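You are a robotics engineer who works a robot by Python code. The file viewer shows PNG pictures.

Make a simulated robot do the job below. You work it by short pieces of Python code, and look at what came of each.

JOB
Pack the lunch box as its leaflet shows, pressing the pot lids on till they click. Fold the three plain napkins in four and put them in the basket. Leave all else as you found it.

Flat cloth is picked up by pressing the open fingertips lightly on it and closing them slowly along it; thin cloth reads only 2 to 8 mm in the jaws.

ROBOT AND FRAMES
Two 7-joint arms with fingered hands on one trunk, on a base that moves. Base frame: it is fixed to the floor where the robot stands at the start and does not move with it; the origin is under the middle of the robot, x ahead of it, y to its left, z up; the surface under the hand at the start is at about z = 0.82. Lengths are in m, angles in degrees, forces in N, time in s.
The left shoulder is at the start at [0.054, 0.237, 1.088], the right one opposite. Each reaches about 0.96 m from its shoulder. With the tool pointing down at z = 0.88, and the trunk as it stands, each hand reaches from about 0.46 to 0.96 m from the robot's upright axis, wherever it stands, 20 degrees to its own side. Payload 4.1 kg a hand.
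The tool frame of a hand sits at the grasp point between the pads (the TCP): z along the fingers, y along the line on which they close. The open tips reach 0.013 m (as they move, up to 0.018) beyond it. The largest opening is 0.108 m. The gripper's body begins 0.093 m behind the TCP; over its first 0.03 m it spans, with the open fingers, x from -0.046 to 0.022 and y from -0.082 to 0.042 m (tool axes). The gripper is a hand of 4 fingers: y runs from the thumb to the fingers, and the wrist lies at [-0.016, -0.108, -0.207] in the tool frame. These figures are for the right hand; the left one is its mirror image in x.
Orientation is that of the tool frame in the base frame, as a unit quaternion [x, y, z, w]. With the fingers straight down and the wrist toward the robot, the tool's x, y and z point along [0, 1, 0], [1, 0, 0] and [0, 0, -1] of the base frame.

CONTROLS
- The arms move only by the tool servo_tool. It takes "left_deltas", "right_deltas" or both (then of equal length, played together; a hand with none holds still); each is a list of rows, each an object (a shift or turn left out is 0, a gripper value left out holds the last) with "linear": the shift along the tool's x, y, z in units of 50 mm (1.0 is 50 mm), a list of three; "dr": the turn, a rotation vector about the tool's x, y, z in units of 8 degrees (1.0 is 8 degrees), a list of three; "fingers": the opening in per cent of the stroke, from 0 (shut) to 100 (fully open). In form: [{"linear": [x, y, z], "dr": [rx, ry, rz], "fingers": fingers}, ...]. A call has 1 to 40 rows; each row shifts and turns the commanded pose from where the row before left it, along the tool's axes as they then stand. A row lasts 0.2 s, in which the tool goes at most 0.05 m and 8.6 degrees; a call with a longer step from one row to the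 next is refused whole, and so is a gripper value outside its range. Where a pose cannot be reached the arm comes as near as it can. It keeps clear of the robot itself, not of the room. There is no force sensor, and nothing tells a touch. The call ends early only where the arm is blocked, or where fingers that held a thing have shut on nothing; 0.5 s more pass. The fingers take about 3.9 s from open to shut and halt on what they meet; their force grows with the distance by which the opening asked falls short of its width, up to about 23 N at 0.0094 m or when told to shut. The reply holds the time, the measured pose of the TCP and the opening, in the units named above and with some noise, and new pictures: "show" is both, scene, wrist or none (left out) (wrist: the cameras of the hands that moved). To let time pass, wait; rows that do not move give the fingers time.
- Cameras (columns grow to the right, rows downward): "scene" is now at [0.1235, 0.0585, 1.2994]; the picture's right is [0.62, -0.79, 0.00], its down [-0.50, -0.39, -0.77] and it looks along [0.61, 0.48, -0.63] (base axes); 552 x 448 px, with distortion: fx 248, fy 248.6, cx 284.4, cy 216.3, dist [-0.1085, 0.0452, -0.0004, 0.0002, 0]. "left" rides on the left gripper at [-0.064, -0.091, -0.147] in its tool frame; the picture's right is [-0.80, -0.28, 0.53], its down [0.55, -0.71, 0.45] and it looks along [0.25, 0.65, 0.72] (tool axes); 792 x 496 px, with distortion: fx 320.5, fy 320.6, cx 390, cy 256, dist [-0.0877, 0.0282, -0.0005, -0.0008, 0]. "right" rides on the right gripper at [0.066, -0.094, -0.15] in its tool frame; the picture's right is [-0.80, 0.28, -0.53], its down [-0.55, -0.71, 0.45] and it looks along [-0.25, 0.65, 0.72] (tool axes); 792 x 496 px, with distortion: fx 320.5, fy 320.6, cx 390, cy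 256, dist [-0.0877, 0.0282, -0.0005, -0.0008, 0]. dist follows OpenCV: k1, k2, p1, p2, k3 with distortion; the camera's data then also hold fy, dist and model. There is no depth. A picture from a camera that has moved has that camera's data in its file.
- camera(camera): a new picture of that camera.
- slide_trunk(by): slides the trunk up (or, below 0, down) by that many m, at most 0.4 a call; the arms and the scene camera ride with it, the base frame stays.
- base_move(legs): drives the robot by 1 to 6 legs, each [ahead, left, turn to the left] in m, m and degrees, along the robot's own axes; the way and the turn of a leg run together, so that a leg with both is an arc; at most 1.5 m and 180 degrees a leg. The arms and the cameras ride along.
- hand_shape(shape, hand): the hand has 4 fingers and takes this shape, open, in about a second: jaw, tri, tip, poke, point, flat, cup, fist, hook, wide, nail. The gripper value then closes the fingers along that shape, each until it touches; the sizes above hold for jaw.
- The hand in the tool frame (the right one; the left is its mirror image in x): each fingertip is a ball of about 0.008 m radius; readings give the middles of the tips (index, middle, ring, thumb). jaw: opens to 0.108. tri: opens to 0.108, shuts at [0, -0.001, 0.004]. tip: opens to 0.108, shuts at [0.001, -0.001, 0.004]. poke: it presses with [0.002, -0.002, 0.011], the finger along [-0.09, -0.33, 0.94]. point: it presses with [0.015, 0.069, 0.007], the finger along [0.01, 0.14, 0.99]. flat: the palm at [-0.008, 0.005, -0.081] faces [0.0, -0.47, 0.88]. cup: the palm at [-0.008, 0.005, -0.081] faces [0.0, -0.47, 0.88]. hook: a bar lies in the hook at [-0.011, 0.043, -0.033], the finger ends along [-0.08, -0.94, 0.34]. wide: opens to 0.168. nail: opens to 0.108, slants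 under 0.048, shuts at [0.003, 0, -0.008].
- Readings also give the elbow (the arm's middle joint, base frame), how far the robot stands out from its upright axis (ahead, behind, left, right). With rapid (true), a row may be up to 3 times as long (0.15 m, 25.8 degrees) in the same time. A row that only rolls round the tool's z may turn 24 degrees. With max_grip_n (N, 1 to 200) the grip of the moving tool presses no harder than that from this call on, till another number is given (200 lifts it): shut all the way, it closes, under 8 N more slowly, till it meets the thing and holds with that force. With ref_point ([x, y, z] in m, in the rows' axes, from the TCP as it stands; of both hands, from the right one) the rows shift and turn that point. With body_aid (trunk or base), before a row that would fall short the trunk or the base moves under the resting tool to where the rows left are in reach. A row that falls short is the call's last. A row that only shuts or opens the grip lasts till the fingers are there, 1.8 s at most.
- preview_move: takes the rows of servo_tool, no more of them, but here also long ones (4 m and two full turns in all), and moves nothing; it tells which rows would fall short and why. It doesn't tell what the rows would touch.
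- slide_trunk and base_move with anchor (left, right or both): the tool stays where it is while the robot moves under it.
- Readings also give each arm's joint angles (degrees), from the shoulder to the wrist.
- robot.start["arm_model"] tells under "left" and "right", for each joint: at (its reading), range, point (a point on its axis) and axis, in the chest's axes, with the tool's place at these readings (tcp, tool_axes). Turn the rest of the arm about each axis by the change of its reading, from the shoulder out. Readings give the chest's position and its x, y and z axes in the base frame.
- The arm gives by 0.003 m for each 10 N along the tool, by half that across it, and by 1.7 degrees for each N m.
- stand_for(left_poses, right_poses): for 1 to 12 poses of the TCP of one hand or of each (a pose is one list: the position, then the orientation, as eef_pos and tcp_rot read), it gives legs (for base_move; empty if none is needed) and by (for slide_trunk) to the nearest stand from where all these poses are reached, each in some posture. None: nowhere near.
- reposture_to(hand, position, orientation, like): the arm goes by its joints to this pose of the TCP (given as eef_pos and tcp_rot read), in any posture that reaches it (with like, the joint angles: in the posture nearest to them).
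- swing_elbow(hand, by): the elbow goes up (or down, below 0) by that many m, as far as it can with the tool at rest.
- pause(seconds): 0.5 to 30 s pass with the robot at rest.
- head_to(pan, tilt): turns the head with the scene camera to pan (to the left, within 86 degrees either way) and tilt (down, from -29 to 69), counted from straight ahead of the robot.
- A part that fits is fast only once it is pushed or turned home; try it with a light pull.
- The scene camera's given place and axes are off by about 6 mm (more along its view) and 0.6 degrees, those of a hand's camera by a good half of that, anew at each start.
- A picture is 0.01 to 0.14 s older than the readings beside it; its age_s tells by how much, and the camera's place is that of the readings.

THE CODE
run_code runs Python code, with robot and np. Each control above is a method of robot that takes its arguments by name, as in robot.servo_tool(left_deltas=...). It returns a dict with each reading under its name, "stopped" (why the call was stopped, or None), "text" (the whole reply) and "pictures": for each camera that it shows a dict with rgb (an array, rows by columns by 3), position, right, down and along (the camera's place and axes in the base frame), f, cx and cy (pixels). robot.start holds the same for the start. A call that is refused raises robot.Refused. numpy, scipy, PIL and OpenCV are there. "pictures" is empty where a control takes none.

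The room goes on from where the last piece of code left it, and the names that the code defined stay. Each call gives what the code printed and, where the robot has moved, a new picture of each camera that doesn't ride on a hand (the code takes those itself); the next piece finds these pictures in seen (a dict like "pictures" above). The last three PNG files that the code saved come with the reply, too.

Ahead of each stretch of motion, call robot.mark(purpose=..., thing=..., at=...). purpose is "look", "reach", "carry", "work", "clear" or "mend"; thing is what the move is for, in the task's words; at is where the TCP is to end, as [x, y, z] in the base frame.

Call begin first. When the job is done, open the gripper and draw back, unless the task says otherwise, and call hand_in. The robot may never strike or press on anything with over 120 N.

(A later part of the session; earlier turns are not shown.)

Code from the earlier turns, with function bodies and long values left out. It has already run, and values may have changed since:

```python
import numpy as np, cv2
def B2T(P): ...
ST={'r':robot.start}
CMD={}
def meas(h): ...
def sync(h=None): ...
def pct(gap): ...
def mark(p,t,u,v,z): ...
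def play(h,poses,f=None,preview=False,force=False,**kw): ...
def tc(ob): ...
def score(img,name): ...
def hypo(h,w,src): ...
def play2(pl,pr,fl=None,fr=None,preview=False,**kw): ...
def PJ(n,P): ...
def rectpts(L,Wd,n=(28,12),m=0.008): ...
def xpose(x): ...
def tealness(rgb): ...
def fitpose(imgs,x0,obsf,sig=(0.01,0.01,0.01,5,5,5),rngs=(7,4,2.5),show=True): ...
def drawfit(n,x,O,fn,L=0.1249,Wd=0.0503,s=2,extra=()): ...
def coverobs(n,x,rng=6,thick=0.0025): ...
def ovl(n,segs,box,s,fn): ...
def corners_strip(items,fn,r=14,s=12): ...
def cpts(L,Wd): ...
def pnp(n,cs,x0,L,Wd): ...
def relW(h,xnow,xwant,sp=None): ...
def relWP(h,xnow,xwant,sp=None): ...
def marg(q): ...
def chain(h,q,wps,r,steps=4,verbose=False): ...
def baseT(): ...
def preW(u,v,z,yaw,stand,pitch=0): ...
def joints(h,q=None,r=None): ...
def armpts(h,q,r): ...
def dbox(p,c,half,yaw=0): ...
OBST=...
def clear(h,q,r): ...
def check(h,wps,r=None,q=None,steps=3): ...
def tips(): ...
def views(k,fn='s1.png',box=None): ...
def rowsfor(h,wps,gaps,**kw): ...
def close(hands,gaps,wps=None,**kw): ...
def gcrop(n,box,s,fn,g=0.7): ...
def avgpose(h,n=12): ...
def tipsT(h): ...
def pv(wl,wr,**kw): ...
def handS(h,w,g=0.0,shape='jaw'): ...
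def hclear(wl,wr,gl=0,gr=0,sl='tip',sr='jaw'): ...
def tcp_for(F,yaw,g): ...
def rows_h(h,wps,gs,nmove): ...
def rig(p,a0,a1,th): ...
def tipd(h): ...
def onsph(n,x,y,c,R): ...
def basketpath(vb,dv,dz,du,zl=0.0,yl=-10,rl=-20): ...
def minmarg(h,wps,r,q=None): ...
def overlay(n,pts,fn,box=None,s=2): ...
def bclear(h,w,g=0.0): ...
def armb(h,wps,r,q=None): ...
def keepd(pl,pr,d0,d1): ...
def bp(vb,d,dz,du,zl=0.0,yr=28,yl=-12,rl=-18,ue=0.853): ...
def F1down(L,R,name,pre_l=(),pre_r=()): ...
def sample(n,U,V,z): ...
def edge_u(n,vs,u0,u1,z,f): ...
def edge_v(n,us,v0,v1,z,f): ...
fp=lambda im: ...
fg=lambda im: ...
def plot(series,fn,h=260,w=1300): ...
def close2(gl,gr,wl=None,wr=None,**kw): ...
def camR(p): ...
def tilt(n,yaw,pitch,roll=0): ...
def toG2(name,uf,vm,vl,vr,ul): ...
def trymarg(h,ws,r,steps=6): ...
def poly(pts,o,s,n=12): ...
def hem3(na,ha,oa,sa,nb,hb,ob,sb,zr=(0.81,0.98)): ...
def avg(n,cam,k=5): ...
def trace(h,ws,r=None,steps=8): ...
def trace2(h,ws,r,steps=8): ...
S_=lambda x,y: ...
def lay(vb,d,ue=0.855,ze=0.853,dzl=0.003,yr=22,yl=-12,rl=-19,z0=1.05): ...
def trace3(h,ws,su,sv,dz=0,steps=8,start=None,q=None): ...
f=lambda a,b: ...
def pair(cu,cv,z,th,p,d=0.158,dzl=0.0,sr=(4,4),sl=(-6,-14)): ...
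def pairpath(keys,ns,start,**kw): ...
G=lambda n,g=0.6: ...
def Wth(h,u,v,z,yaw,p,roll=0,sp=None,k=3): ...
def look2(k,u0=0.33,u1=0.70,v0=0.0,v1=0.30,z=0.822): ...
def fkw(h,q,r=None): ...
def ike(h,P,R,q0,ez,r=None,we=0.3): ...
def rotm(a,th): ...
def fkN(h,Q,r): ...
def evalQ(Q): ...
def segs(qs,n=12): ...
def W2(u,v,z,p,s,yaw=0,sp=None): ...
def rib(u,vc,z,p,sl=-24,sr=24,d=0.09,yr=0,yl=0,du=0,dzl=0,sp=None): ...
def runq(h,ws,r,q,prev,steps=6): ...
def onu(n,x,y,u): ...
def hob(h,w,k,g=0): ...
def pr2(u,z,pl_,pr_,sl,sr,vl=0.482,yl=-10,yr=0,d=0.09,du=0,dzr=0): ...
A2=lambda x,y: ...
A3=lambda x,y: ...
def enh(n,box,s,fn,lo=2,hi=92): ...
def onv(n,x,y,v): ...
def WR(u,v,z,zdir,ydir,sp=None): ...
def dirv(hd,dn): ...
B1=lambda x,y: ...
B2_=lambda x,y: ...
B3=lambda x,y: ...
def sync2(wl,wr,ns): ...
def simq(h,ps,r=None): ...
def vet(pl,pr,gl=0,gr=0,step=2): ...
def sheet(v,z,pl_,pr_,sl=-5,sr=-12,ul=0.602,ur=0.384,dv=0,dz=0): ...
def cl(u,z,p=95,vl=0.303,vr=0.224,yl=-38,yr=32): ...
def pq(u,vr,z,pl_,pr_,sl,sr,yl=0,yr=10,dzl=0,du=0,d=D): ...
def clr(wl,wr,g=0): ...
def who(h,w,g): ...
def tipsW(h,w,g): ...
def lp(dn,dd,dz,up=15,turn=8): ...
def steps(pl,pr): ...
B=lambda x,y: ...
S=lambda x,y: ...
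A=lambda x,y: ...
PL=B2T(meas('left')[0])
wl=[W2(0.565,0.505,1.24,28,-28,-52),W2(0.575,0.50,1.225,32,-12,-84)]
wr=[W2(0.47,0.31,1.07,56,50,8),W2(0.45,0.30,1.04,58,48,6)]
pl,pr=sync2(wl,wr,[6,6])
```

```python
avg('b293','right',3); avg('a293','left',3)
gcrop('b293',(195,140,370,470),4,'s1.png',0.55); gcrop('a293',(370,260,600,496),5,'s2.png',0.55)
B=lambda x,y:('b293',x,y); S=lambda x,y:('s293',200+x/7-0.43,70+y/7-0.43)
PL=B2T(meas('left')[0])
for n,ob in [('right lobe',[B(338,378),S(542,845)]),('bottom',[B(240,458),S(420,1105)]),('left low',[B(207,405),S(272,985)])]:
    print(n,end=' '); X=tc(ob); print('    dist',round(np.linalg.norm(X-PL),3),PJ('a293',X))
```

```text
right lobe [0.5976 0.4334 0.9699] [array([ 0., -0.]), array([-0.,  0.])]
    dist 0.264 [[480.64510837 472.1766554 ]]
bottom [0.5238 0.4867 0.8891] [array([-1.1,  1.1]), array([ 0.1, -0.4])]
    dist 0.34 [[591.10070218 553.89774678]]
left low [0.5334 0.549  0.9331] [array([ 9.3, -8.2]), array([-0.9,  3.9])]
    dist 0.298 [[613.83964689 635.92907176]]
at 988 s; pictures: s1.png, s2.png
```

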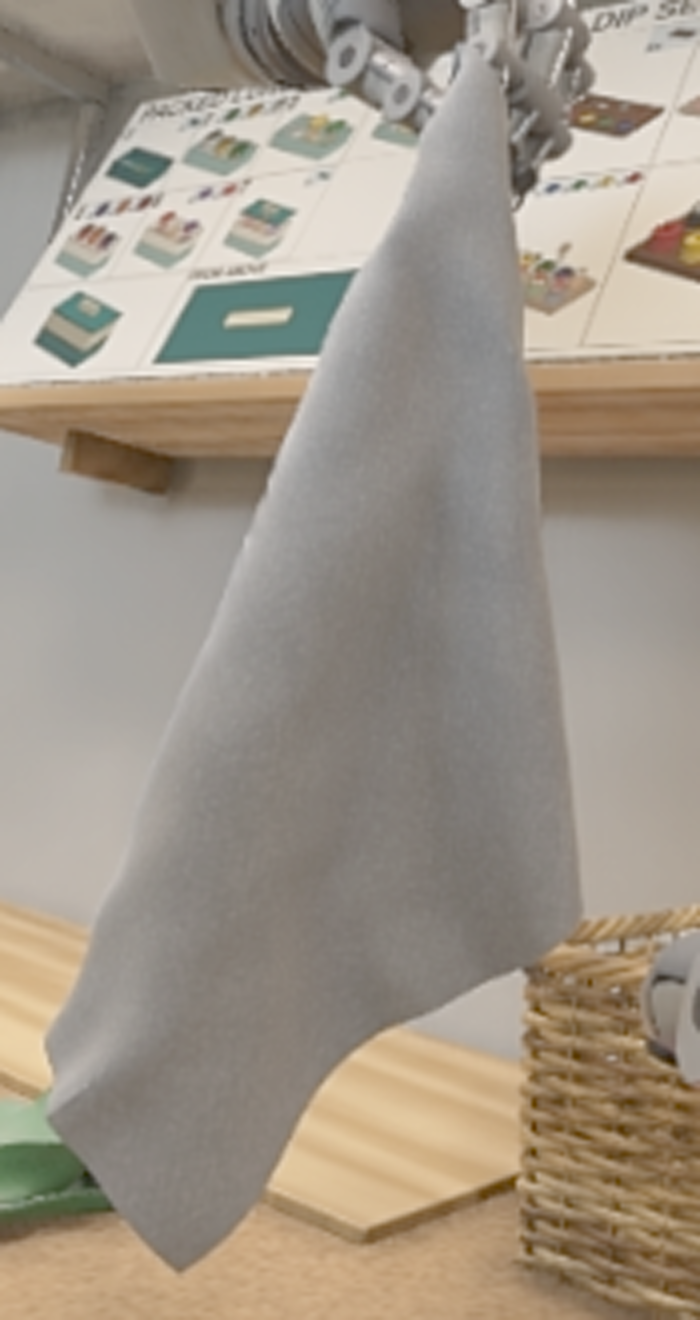

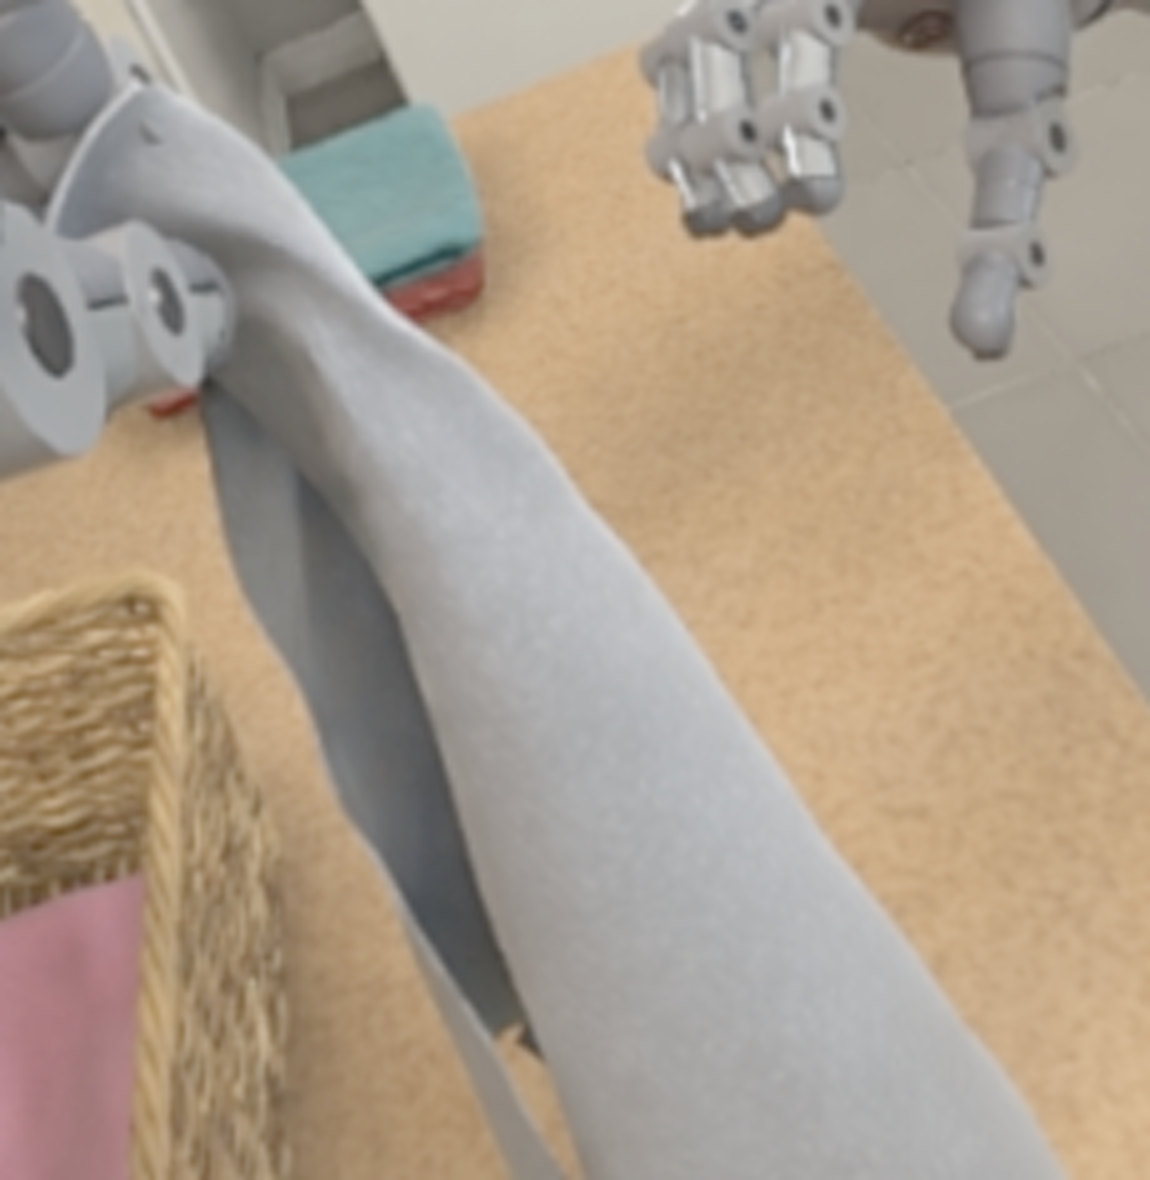

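```python
sync()
wl=[W2(0.57,0.495,1.225,16,18,-86),W2(0.565,0.49,1.225,2,48,-88)]
pl,pr=sync2(wl,[CMD['right']]*2,[5,5]); aa,ob=vet(pl,pr,0,0.06,step=1); print(steps(pl,pr))
QL,_=simq('left',pl); print([q.round().tolist() for q in QL[::3]], [round(float(joints('left',q,ST['r'])[0][:,2].max()),2) for q in QL[::3]])
print(tc([('a293',340,50),('b292',0,0)]) if False else '')
```

```text
marg 27 21 err 0.0 0.0 arm-arm 0.201 {} d 0.288 0.297 qL [ 66.  41. -29. 113.  60. -75. -32.] qR [ 11.  39. -27. 123.  19.  -6.  46.]
[(np.float64(0.002), np.float64(6.6)), (np.float64(0.0), np.float64(0.0))]
[[73.0, 34.0, -13.0, 71.0, 106.0, -88.0, -34.0], [70.0, 37.0, -18.0, 88.0, 92.0, -82.0, -31.0], [68.0, 40.0, -23.0, 102.0, 77.0, -78.0, -30.0], [66.0, 41.0, -29.0, 113.0, 60.0, -75.0, -32.0]] [1.35, 1.38, 1.39, 1.37]
at 988 s; pictures: none, as the robot has not moved
```

```python
X=tc([('a293',341,51),('a262',517,142),('b262',1408-792,178)])
Y=tc([('a293',236,182),('a262',470,262)])
```

```text
[ 0.5934 -0.2707  1.5703] [array([-0.8,  1.4]), array([-0. , -0.3]), array([ 0.3, -1. ])]
[ 0.954  -0.1107  1.4009] [array([-0.1,  0.2]), array([ 0.1, -0.2])]
at 988 s; pictures: none, as the robot has not moved
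```

```python
OBST['top']=((0.775,0.6,1.585),(0.182,0.9,0.02),0)
play('left',pl)
print(tipd('left')[1])
views(294,'v294.png'); avg('s294','scene',3); gcrop('s294',(200,70,350,240),7,'s1.png',0.65)
```

```text
left t 990.8 T [0.565  0.4897 1.2248] err mm [-0.  -0.3 -0.2] rot err [-0.1 -0.5 -0.3] gap 0.0 q [66.4, 41.2, -29.7, 113.9, 59.9, -74.5, -31.6] elbow [0.28 0.83 1.15] stopped None
[0.014  0.0135]
at 997 s; pictures: scene, v294.png, s1.png
```

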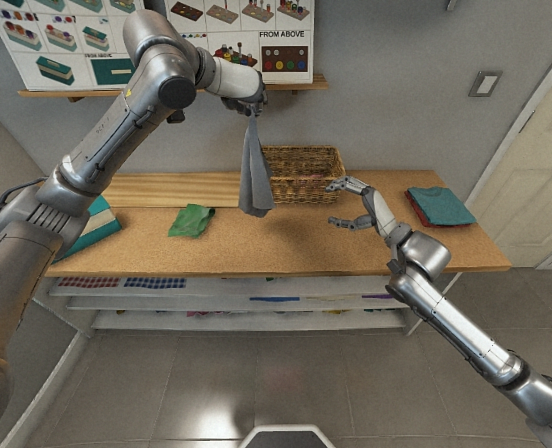

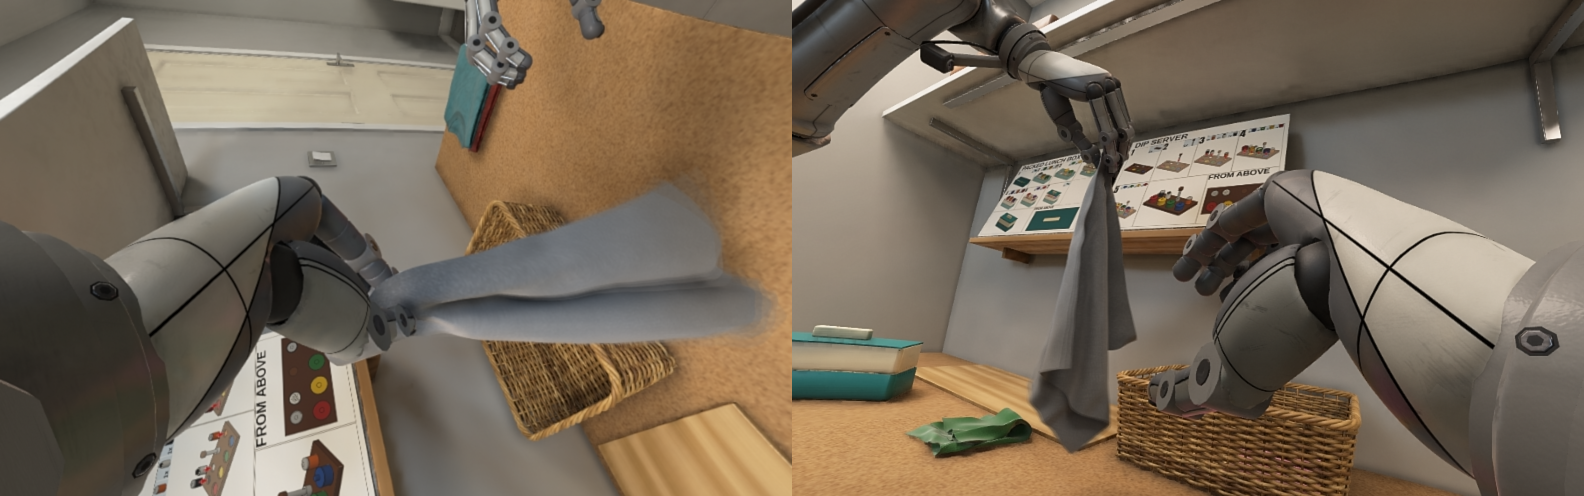

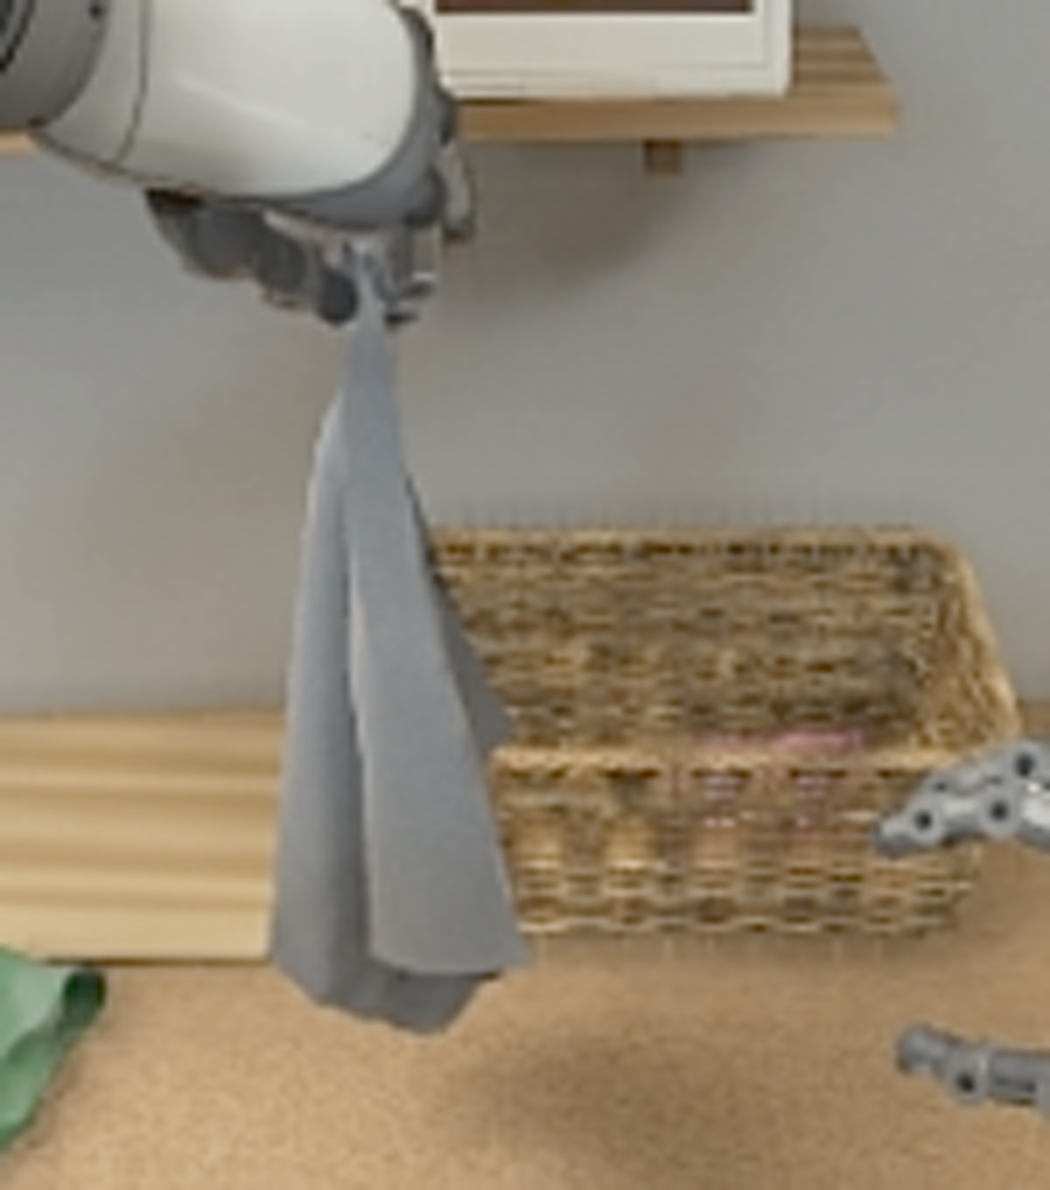

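```python
views(295,'v295.png'); gcrop('s295',(225,130,300,230),12,'s1.png',0.65); gcrop('b295',(215,140,370,470),4,'s2.png',0.55); print(ST['r']['time_s'])
```

```text
990.8
at 997 s; pictures: v295.png, s1.png, s2.png
```

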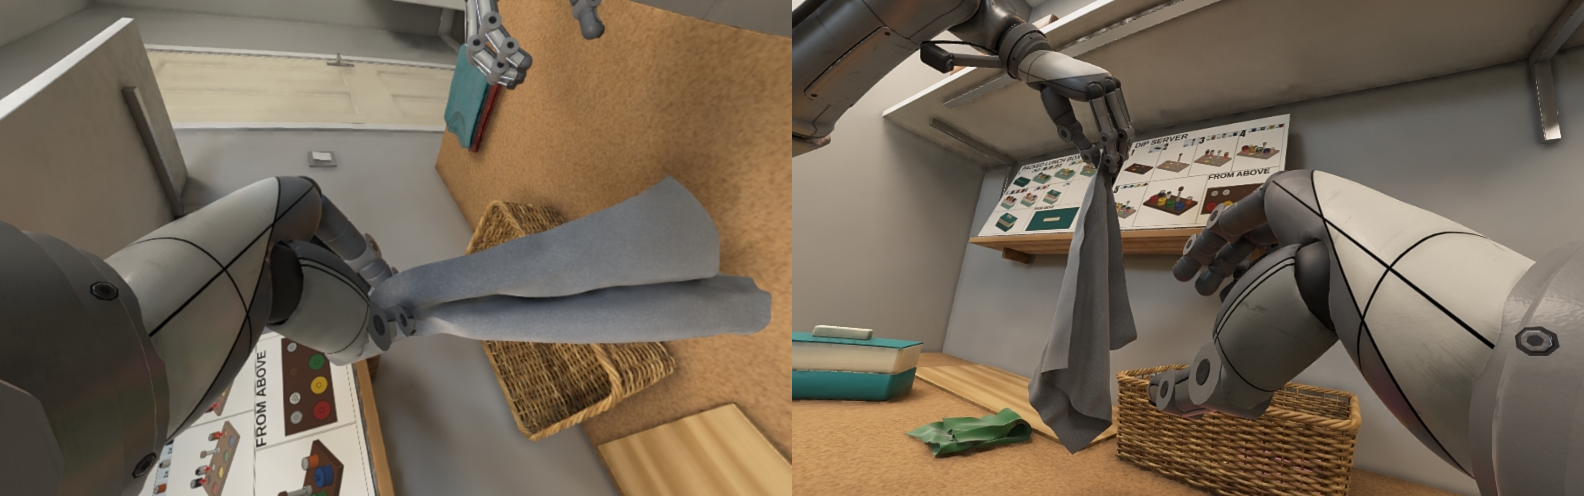

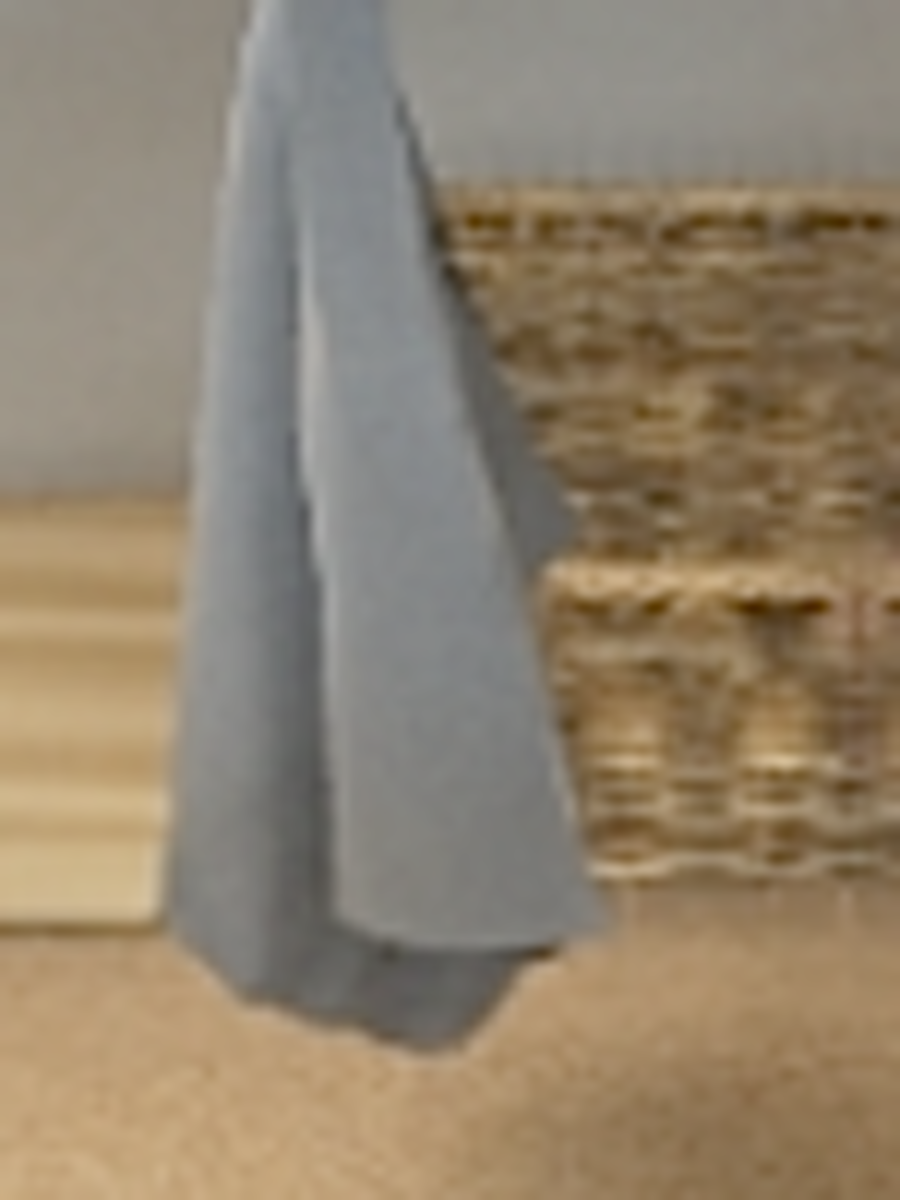

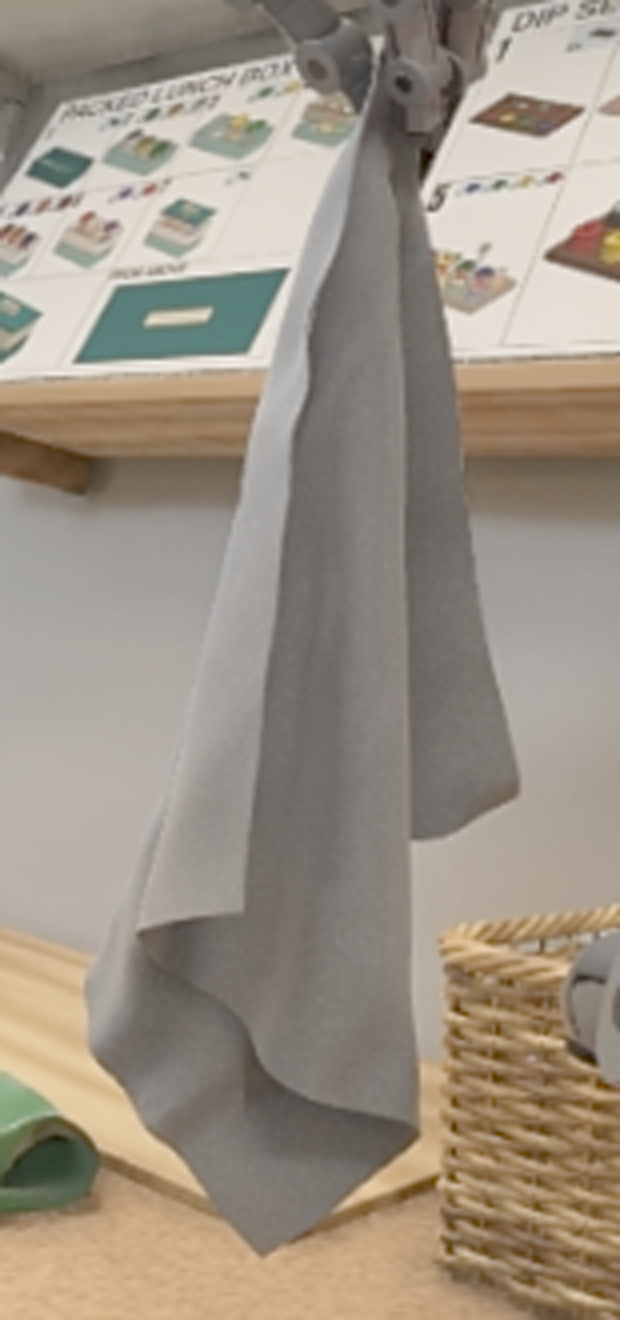

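```python
B=lambda x,y:('b295',215+x/4-0.4,140+y/4-0.4); S=lambda x,y:('s295',225+x/12-0.45,130+y/12-0.45)
PL=B2T(meas('left')[0])
cB=tc([B(245,912),('a295',670,176),S(614,932)]); print(np.linalg.norm(cB-PL))
cR=tc([B(138,930),('a295',719,272),S(345,920)])
cH=tc([B(268,680),('a295',610,208)])
cN=tc([B(418,1135),S(560,950)])
rr=ST['r']; q0=np.array(rr['right_joint angles'])
wc=WR(0.50,0.455,1.0,(0.1,1,0.15),(1,-0.1,0))
for sr,p in ((40,-10),(25,-15),(55,-5)):
    ws=[W2(0.47,0.36,1.0,30,70,0),wc,W2(0.44,0.43,1.04,5,70,-45),W2(0.385,0.44,1.08,p,sr,-88),W2(0.385,0.28,0.93,p,sr,-88),W2(0.38,0.39,0.84,p+10,sr,-88)]
    print(sr,p); [print('  ',x) for x in trace('right',ws)]
```

```text
[0.5037 0.4353 0.9864] [array([0.5, 1.2]), array([ 3.3, -1.6]), array([ 0., -1.])]
0.25206604571815966
[0.5392 0.5041 0.9655] [array([3.2, 2.6]), array([ 8. , -6.2]), array([-1.3, -2.1])]
[0.5222 0.4508 1.0428] [array([ 6.9, -4.1]), array([11.5, -1. ])]
[0.5873 0.4496 0.9144] [array([-5.2,  4.5]), array([ 1., -2.])]
40 -10
   (22, 0.0, [19, 38, -34, 117, 36, -12, 61])
   (28, 0.0, [19, 14, -29, 108, 42, -19, 78])
   (0, 0.0, [4, -23, -32, 122, -39, -58, 84])
   (0, 5.42, [28, -23, -40, 110, -61, -115, 112])
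   (0, 4.31, [11, -15, -28, 119, -55, -108, 106])
   (5, 0.0, [6, -18, -41, 94, -64, -102, 127])
25 -15
   (22, 0.0, [19, 38, -34, 117, 36, -12, 61])
   (28, 0.0, [19, 14, -29, 108, 42, -19, 78])
   (0, 0.0, [4, -23, -32, 122, -39, -58, 84])
   (0, 9.24, [28, -23, -36, 113, -54, -115, 107])
   (0, 8.19, [19, -23, -15, 117, -53, -115, 90])
   (0, 0.12, [12, -23, -33, 95, -56, -110, 115])
55 -5
   (22, 0.0, [19, 38, -34, 117, 36, -12, 61])
   (28, 0.0, [19, 14, -29, 108, 42, -19, 78])
   (0, 0.0, [4, -23, -32, 122, -39, -58, 84])
   (0, 1.61, [28, -23, -44, 106, -69, -115, 119])
   (0, 0.44, [7, -4, -40, 118, -59, -101, 126])
   (14, 0.0, [6, -9, -50, 92, -69, -99, 144])
at 997 s; pictures: none, as the robot has not moved
```

```python
import itertools
res=[]
for yw,sr,p in itertools.product((-55,-70),(50,70,88),(-25,-10)):
    ws=[W2(0.47,0.36,1.0,30,70,0),wc,W2(0.45,0.40,1.03,5,80,-30),W2(0.385,0.39,1.08,p,sr,yw),W2(0.385,0.24,0.93,p,sr,yw),W2(0.38,0.36,0.84,p+10,sr,yw)]
    t=trace('right',ws,steps=5); print((yw,sr,p),[(x[0],x[1]) for x in t[2:]],t[3][2],t[5][2])
print()
for yw,sr,p in itertools.product((100,115,130),(-25,-50),(10,30)):
    ws=[W2(0.45,0.33,1.06,40,10,45),W2(0.46,0.39,1.04,p,sr,yw),W2(0.515,0.447,1.0,p,sr,yw),W2(0.385,0.44,1.08,25,-12,80),W2(0.385,0.24,0.93,30,-12,80)]
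    t=trace('right',ws,steps=5); print((yw,sr,p),[(x[0],x[1]) for x in t],t[2][2])
```

```text
(-55, 50, -25) [(17, 0.0), (0, 1.86), (0, 0.76), (4, 0.0)] [27, -23, -24, 133, -33, -115, 91] [-11, -19, -27, 120, -34, -69, 88]
(-55, 50, -10) [(17, 0.0), (0, 0.0), (3, 0.0), (10, 0.0)] [27, -23, -30, 130, -43, -113, 83] [-12, -12, -35, 115, -49, -61, 98]
(-55, 70, -25) [(17, 0.0), (0, 0.0), (4, 0.0), (5, 0.0)] [15, -23, -32, 136, -37, -98, 104] [-21, -18, -28, 116, -37, -39, 104]
(-55, 70, -10) [(17, 0.0), (0, 0.0), (5, 0.0), (1, 0.0)] [8, -23, -37, 134, -46, -85, 95] [-25, -22, -24, 109, -55, -22, 106]
(-55, 88, -25) [(17, 0.0), (0, 0.0), (5, 0.0), (0, 0.0)] [-1, -23, -39, 133, -46, -70, 118] [-26, -23, -19, 103, -66, -7, 140]
(-55, 88, -10) [(17, 0.0), (0, 0.0), (5, 0.0), (0, 1.6)] [-7, -23, -40, 130, -51, -54, 110] [-26, -23, -20, 110, 1, 0, 61]
(-70, 50, -25) [(17, 0.0), (0, 1.88), (0, 0.53), (9, 0.0)] [26, -23, -31, 128, -45, -115, 104] [-7, -14, -35, 114, -48, -77, 115]
(-70, 50, -10) [(17, 0.0), (0, 0.09), (3, 0.0), (16, 0.0)] [28, -23, -34, 123, -55, -115, 96] [-4, -7, -43, 109, -59, -79, 121]
(-70, 70, -25) [(17, 0.0), (0, 0.0), (4, 0.0), (15, 0.0)] [15, -23, -39, 129, -53, -99, 118] [-13, -7, -38, 108, -62, -57, 145]
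(-70, 70, -10) [(17, 0.0), (0, 0.0), (5, 0.0), (19, 0.0)] [10, -23, -42, 125, -63, -88, 111] [-12, -4, -40, 103, -76, -57, 148]
(-70, 88, -25) [(17, 0.0), (0, 0.0), (5, 0.0), (0, 1.22)] [1, -23, -44, 124, -66, -74, 137] [-21, -16, -28, 100, -90, -33, 172]
(-70, 88, -10) [(17, 0.0), (0, 0.0), (5, 0.0), (0, 1.9)] [-5, -23, -43, 121, -75, -61, 132] [-11, 0, -39, 98, -90, -52, 172]

(100, -25, 10) [(15, 0.0), (16, 0.0), (25, 0.0), (10, 0.0), (9, 0.0)] [89, 48, -90, 107, 93, -20, -32]
(100, -25, 30) [(15, 0.0), (17, 0.0), (33, 0.0), (11, 0.0), (11, 0.0)] [83, 50, -101, 99, 34, 17, 25]
(100, -50, 10) [(15, 0.0), (15, 0.0), (18, 0.0), (10, 0.0), (9, 0.0)] [65, 48, -77, 114, 22, -25, 2]
(100, -50, 30) [(15, 0.0), (16, 0.0), (24, 0.0), (10, 0.0), (9, 0.0)] [49, 45, -65, 109, 11, -10, 10]
(115, -25, 10) [(15, 0.0), (18, 0.0), (19, 0.0), (13, 0.0), (13, 0.0)] [105, 41, -127, 90, 25, 31, 35]
(115, -25, 30) [(15, 0.0), (19, 0.0), (40, 0.0), (13, 0.0), (13, 0.0)] [86, 45, -107, 83, 19, 41, 38]
(115, -50, 10) [(15, 0.0), (17, 0.0), (26, 0.0), (11, 0.0), (10, 0.0)] [79, 52, -95, 107, 25, 1, 2]
(115, -50, 30) [(15, 0.0), (17, 0.0), (32, 0.0), (11, 0.0), (10, 0.0)] [63, 50, -80, 100, 18, 15, 11]
(130, -25, 10) [(15, 0.0), (19, 0.0), (24, 0.0), (14, 0.0), (14, 0.0)] [100, 38, -122, 76, 10, 50, 38]
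(130, -25, 30) [(15, 0.0), (21, 0.0), (39, 0.0), (15, 0.0), (15, 0.0)] [85, 37, -108, 64, 11, 65, 42]
(130, -50, 10) [(15, 0.0), (18, 0.0), (40, 0.0), (12, 0.0), (12, 0.0)] [84, 49, -102, 92, 9, 27, 14]
(130, -50, 30) [(15, 0.0), (19, 0.0), (46, 0.0), (13, 0.0), (12, 0.0)] [70, 47, -89, 85, 11, 40, 19]
at 997 s; pictures: none, as the robot has not moved
```

```python
sync()
PB=np.array([0.513,0.457,0.998])
def rp(back,p=10,s=-50,yw=128,P=PB):
    w=W2(*P,p,s,yw); return (w[0]-back*w[1].apply([0,0,1]),w[1],None)
wr=[W2(0.445,0.33,1.06,40,12,48),W2(0.455,0.385,1.06,22,-25,92),rp(0.06),rp(0.0)]
pl,pr=sync2([CMD['left']]*4,wr,[7,7,6,3]); aa,ob=vet(pl,pr,0,0.05,step=1); print(steps(pl,pr)); print(tipsW('right',wr[-1],0.05).round(3))
assert aa>0.04
mark('mend','grey napkin: second corner',*PB)
play('right',pr,pct(0.05))
views(296,'v296.png'); gcrop('s296',(225,130,320,230),11,'s1.png',0.65)
```

```text
marg 30 16 err 0.0 0.0 arm-arm 0.115 {} d 0.217 0.284 qL [ 66.  41. -30. 114.  60. -74. -32.] qR [  90.   48. -111.   99.   32.   23.   -4.]
[(np.float64(0.0), np.float64(0.0)), (np.float64(0.023), np.float64(6.5))]
[[0.49  0.482 0.994]
 [0.501 0.488 1.009]
 [0.509 0.491 1.025]
 [0.537 0.433 0.992]]
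right t 1002.2 T [0.5124 0.458  0.9984] err mm [-0.6  1.   0.4] rot err [ 0.3 -0.2  0.1] gap 0.0503 q [87.9, 49.1, -107.6, 98.4, 25.7, 22.1, 0.7] elbow [0.29 0.01 1.26] stopped None
at 1003 s; pictures: scene, v296.png, s1.png
```

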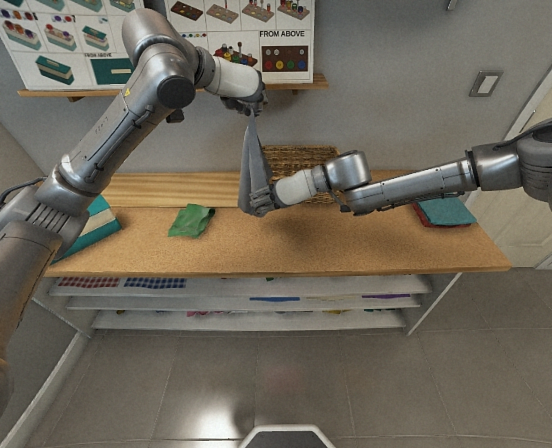

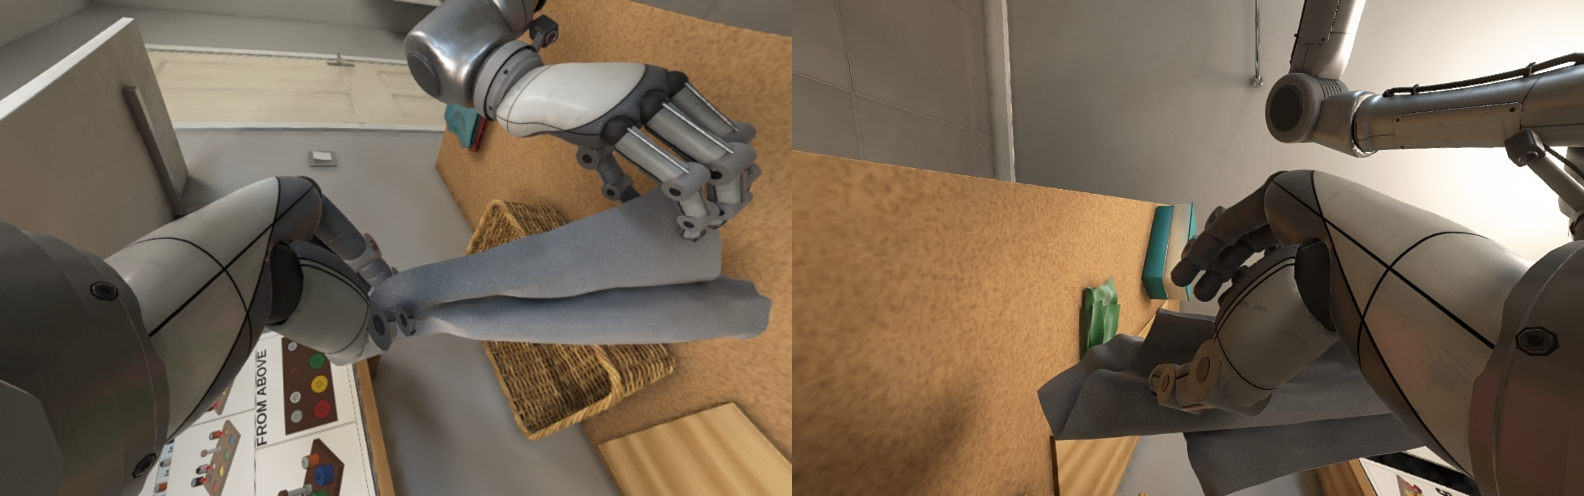

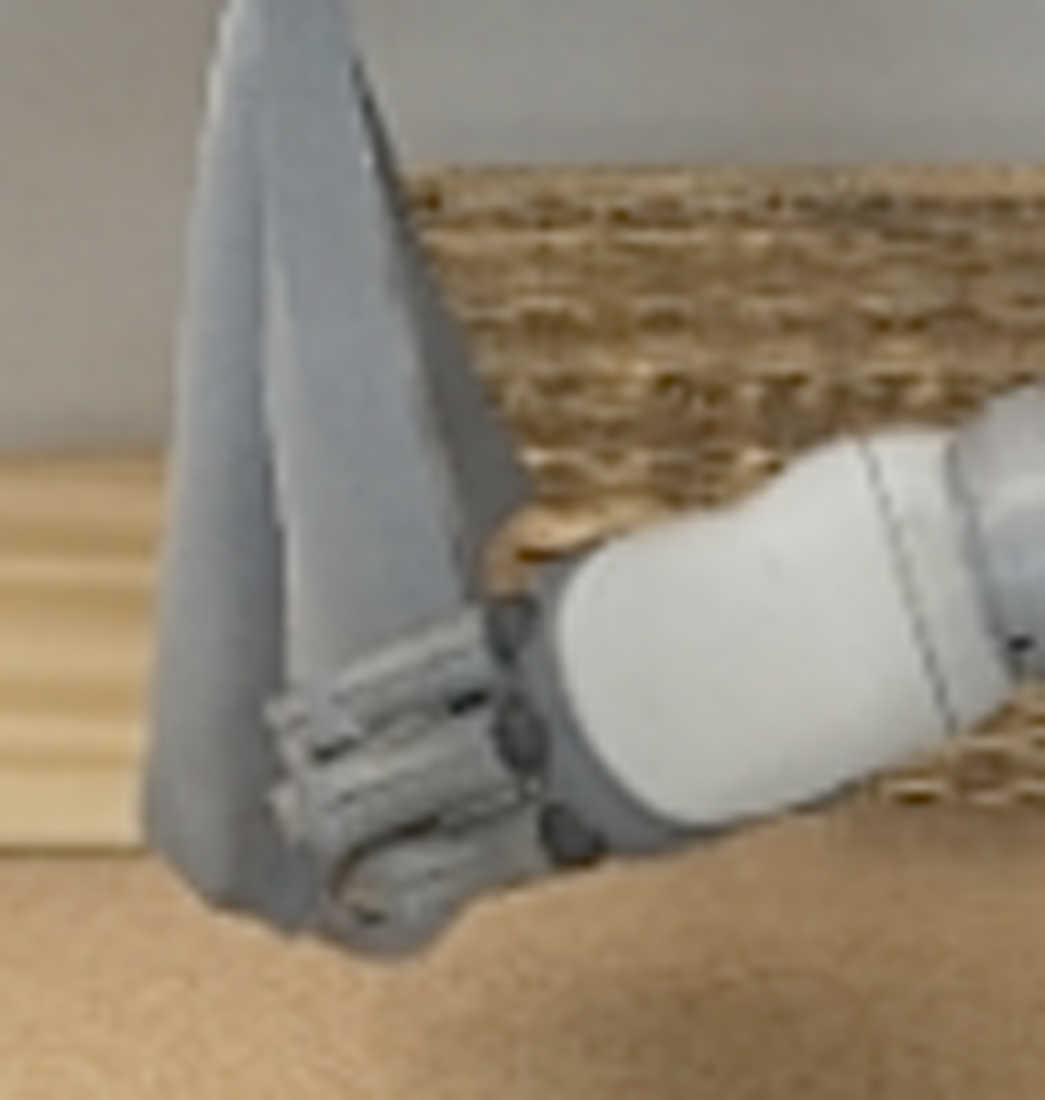

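```python
close(['right'],[0.042,0.034,0.026,0.018,0.011,0.005,0,0,0,0],wps={'right':[rp(0,P=PB+[0.001,0.001,0.002])]},max_grip_n=20)
print(tipd('right')); views(297,'v297.png'); gcrop('b297',(300,230,480,380),7,'s1.png',0.5); gcrop('a297',(560,100,760,280),6,'s2.png',0.7)
```

```text
right t 1006.8 T [0.514  0.4595 1.0002] err mm [0.  1.5 0.2] rot err [ 0.3 -0.2  0.1] gap 0.0045 q [88.2, 49.0, -107.7, 98.2, 25.8, 22.1, 1.0] elbow [0.29 0.01 1.26] stopped None
(array([[0.5064, 0.465 , 0.9907],
       [0.5159, 0.4684, 1.0074],
       [0.527 , 0.4726, 1.021 ],
       [0.5139, 0.4574, 0.9982]]), array([0.013 , 0.0145]))
at 1008 s; pictures: scene, v297.png, s1.png, s2.png
```

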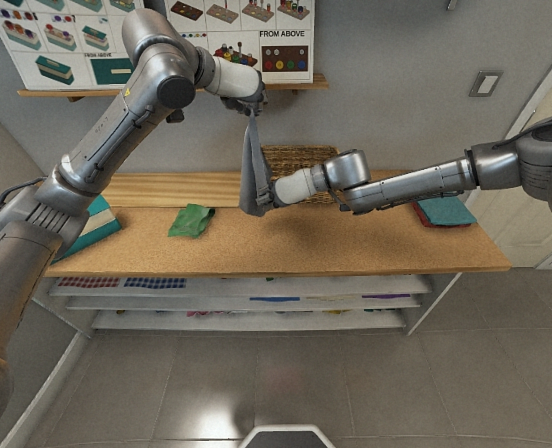

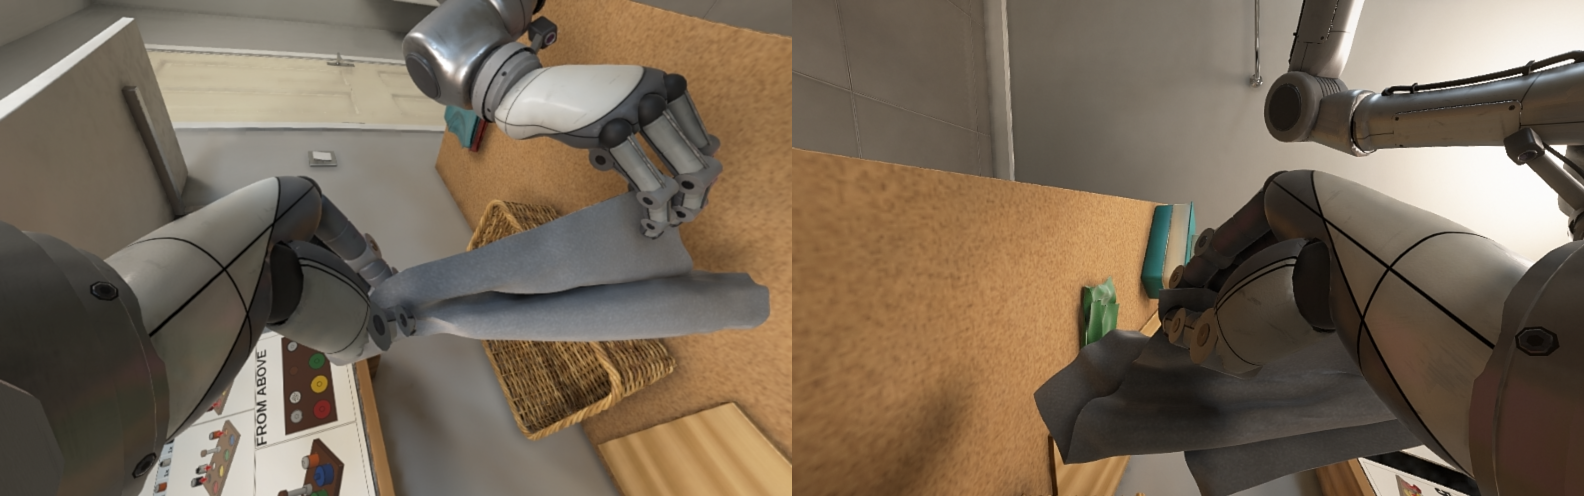

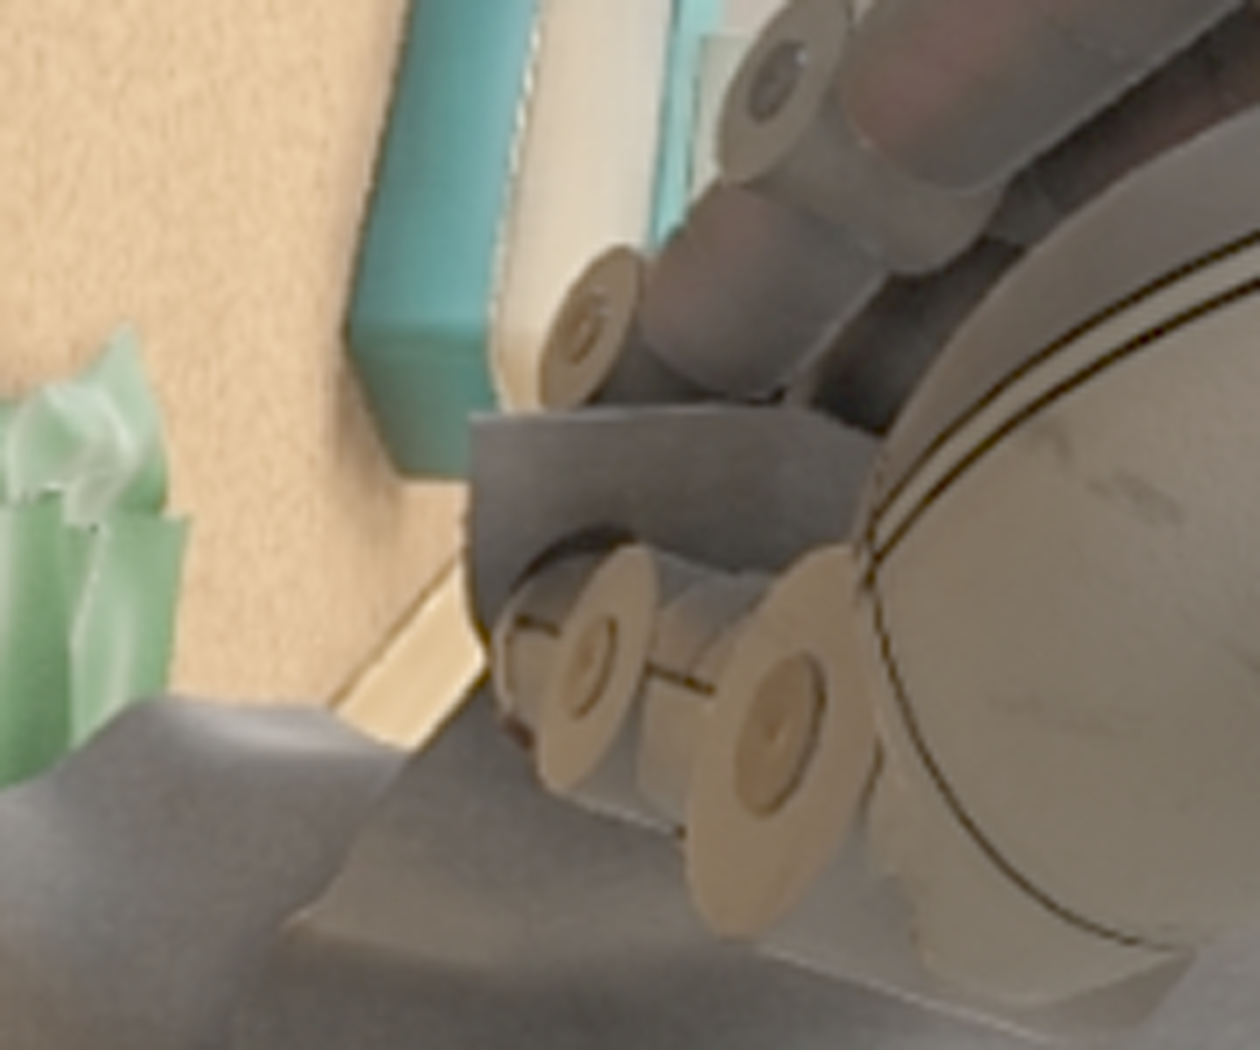

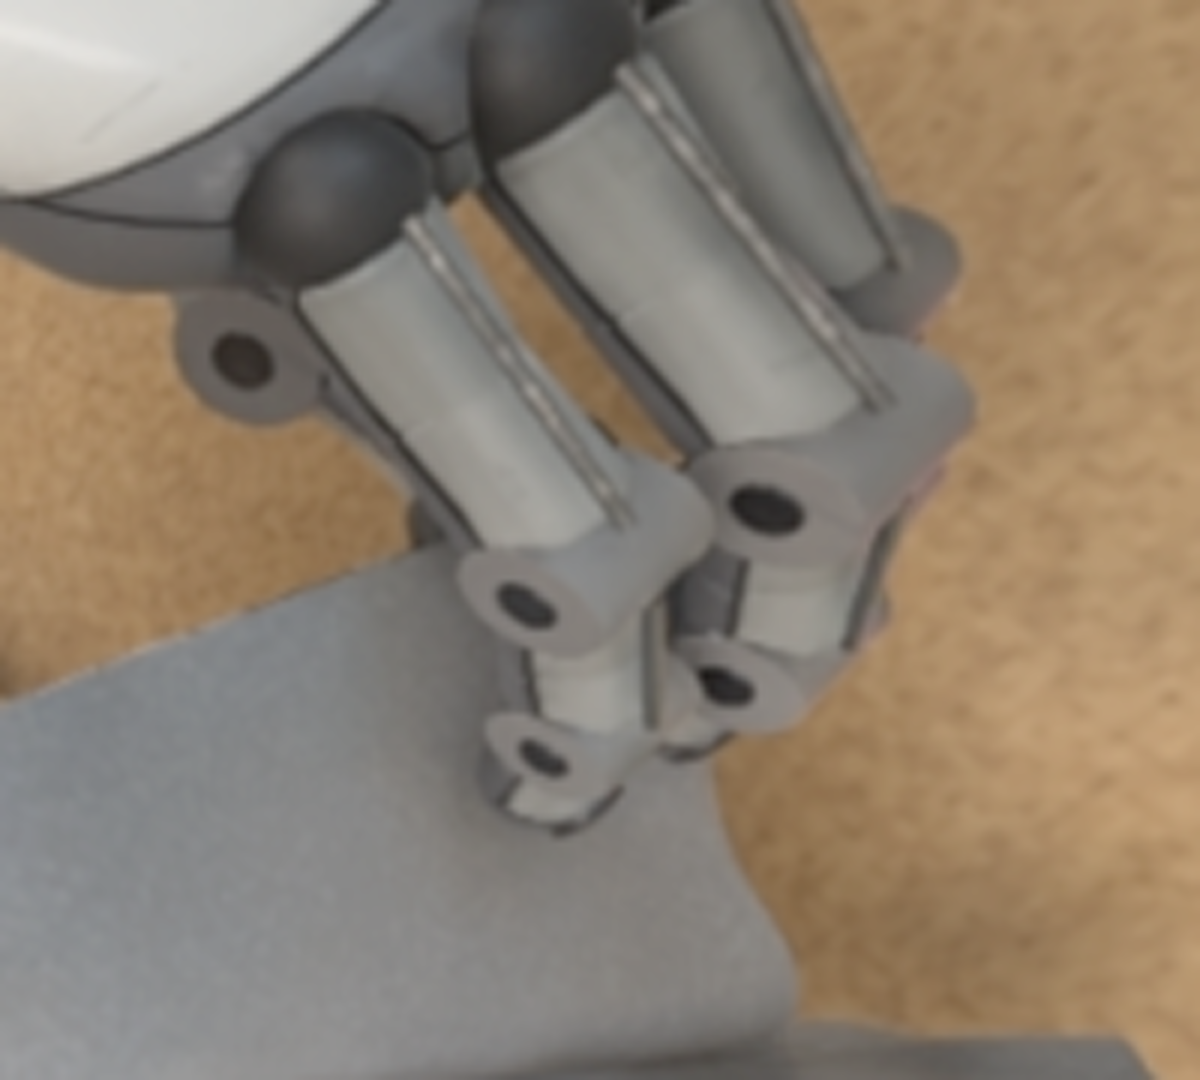

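```python
sync()
def sh2(v,z,pl_,pr_,sl=5,sr=-18,ul=0.598,ur=0.373,dv=0,dz=0): return W2(ul,v+dv,z+dz,pl_,sl,-78),W2(ur,v,z,pr_,sr,82)
e=sh2(0.52,1.10,14,22,12,-22)
wl=[W2(0.582,0.50,1.19,6,38,-85),W2(0.594,0.512,1.14,10,24,-81),e[0]]
wr=[W2(0.445,0.47,1.02,14,-42,112),W2(0.39,0.498,1.06,18,-32,96),e[1]]
pl,pr=sync2(wl,wr,[4,4,4]); aa,ob=vet(pl,pr,0,0,step=1); print(steps(pl,pr)); print([round(float(np.linalg.norm(a[0]-b[0])),3) for a,b in zip(pl,pr)])
play2(pl,pr,preview=True);
```

```text
marg 32 11 err 0.0 0.0 arm-arm 0.1 {} d 0.218 0.229 qL [ 60.  37. -24.  91.  81. -76. -30.] qR [ 81.  46. -77. 133.  30. -45.  44.]
[(np.float64(0.014), np.float64(3.6)), (np.float64(0.02), np.float64(4.3))]
[0.229, 0.225, 0.222, 0.22, 0.219, 0.218, 0.219, 0.22, 0.22, 0.222, 0.224, 0.225]
['every row is in reach', 'left fingertips at the last pose, as now bent (base frame): [[0.506, 0.598, 1.096], [0.517, 0.61, 1.1], [0.531, 0.62, 1.105], [0.504, 0.611, 1.097]]']
at 1008 s; pictures: scene
```

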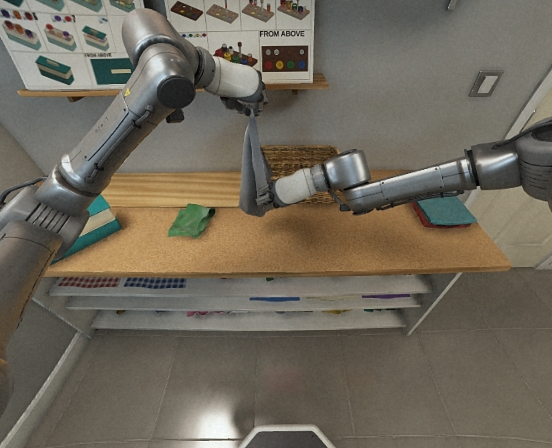

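```python
mark('mend','grey napkin: spread it between both hands',0.598,0.52,1.10)
play2(pl,pr)
print(tipd('left')[1],tipd('right')[1])
views(298,'v298.png')
```

```text
left t 1010.6 T [0.5976 0.52   1.0993] err mm [-0.4 -0.  -0.7] rot err [-0.1  0.1 -0. ] gap 0.0 q [60.6, 37.4, -24.4, 92.0, 81.5, -75.4, -29.8] elbow [0.27 0.82 1.11] stopped None
right t 1010.6 T [0.3731 0.5201 1.1005] err mm [0.1 0.1 0.5] rot err [-0.1 -0.1 -0.1] gap 0.0008 q [79.2, 46.1, -75.3, 134.0, 31.1, -46.3, 42.7] elbow [0.29 0.02 1.22] stopped None
[0.0137 0.0137] [0.0129 0.0144]
at 1013 s; pictures: scene, v298.png
```

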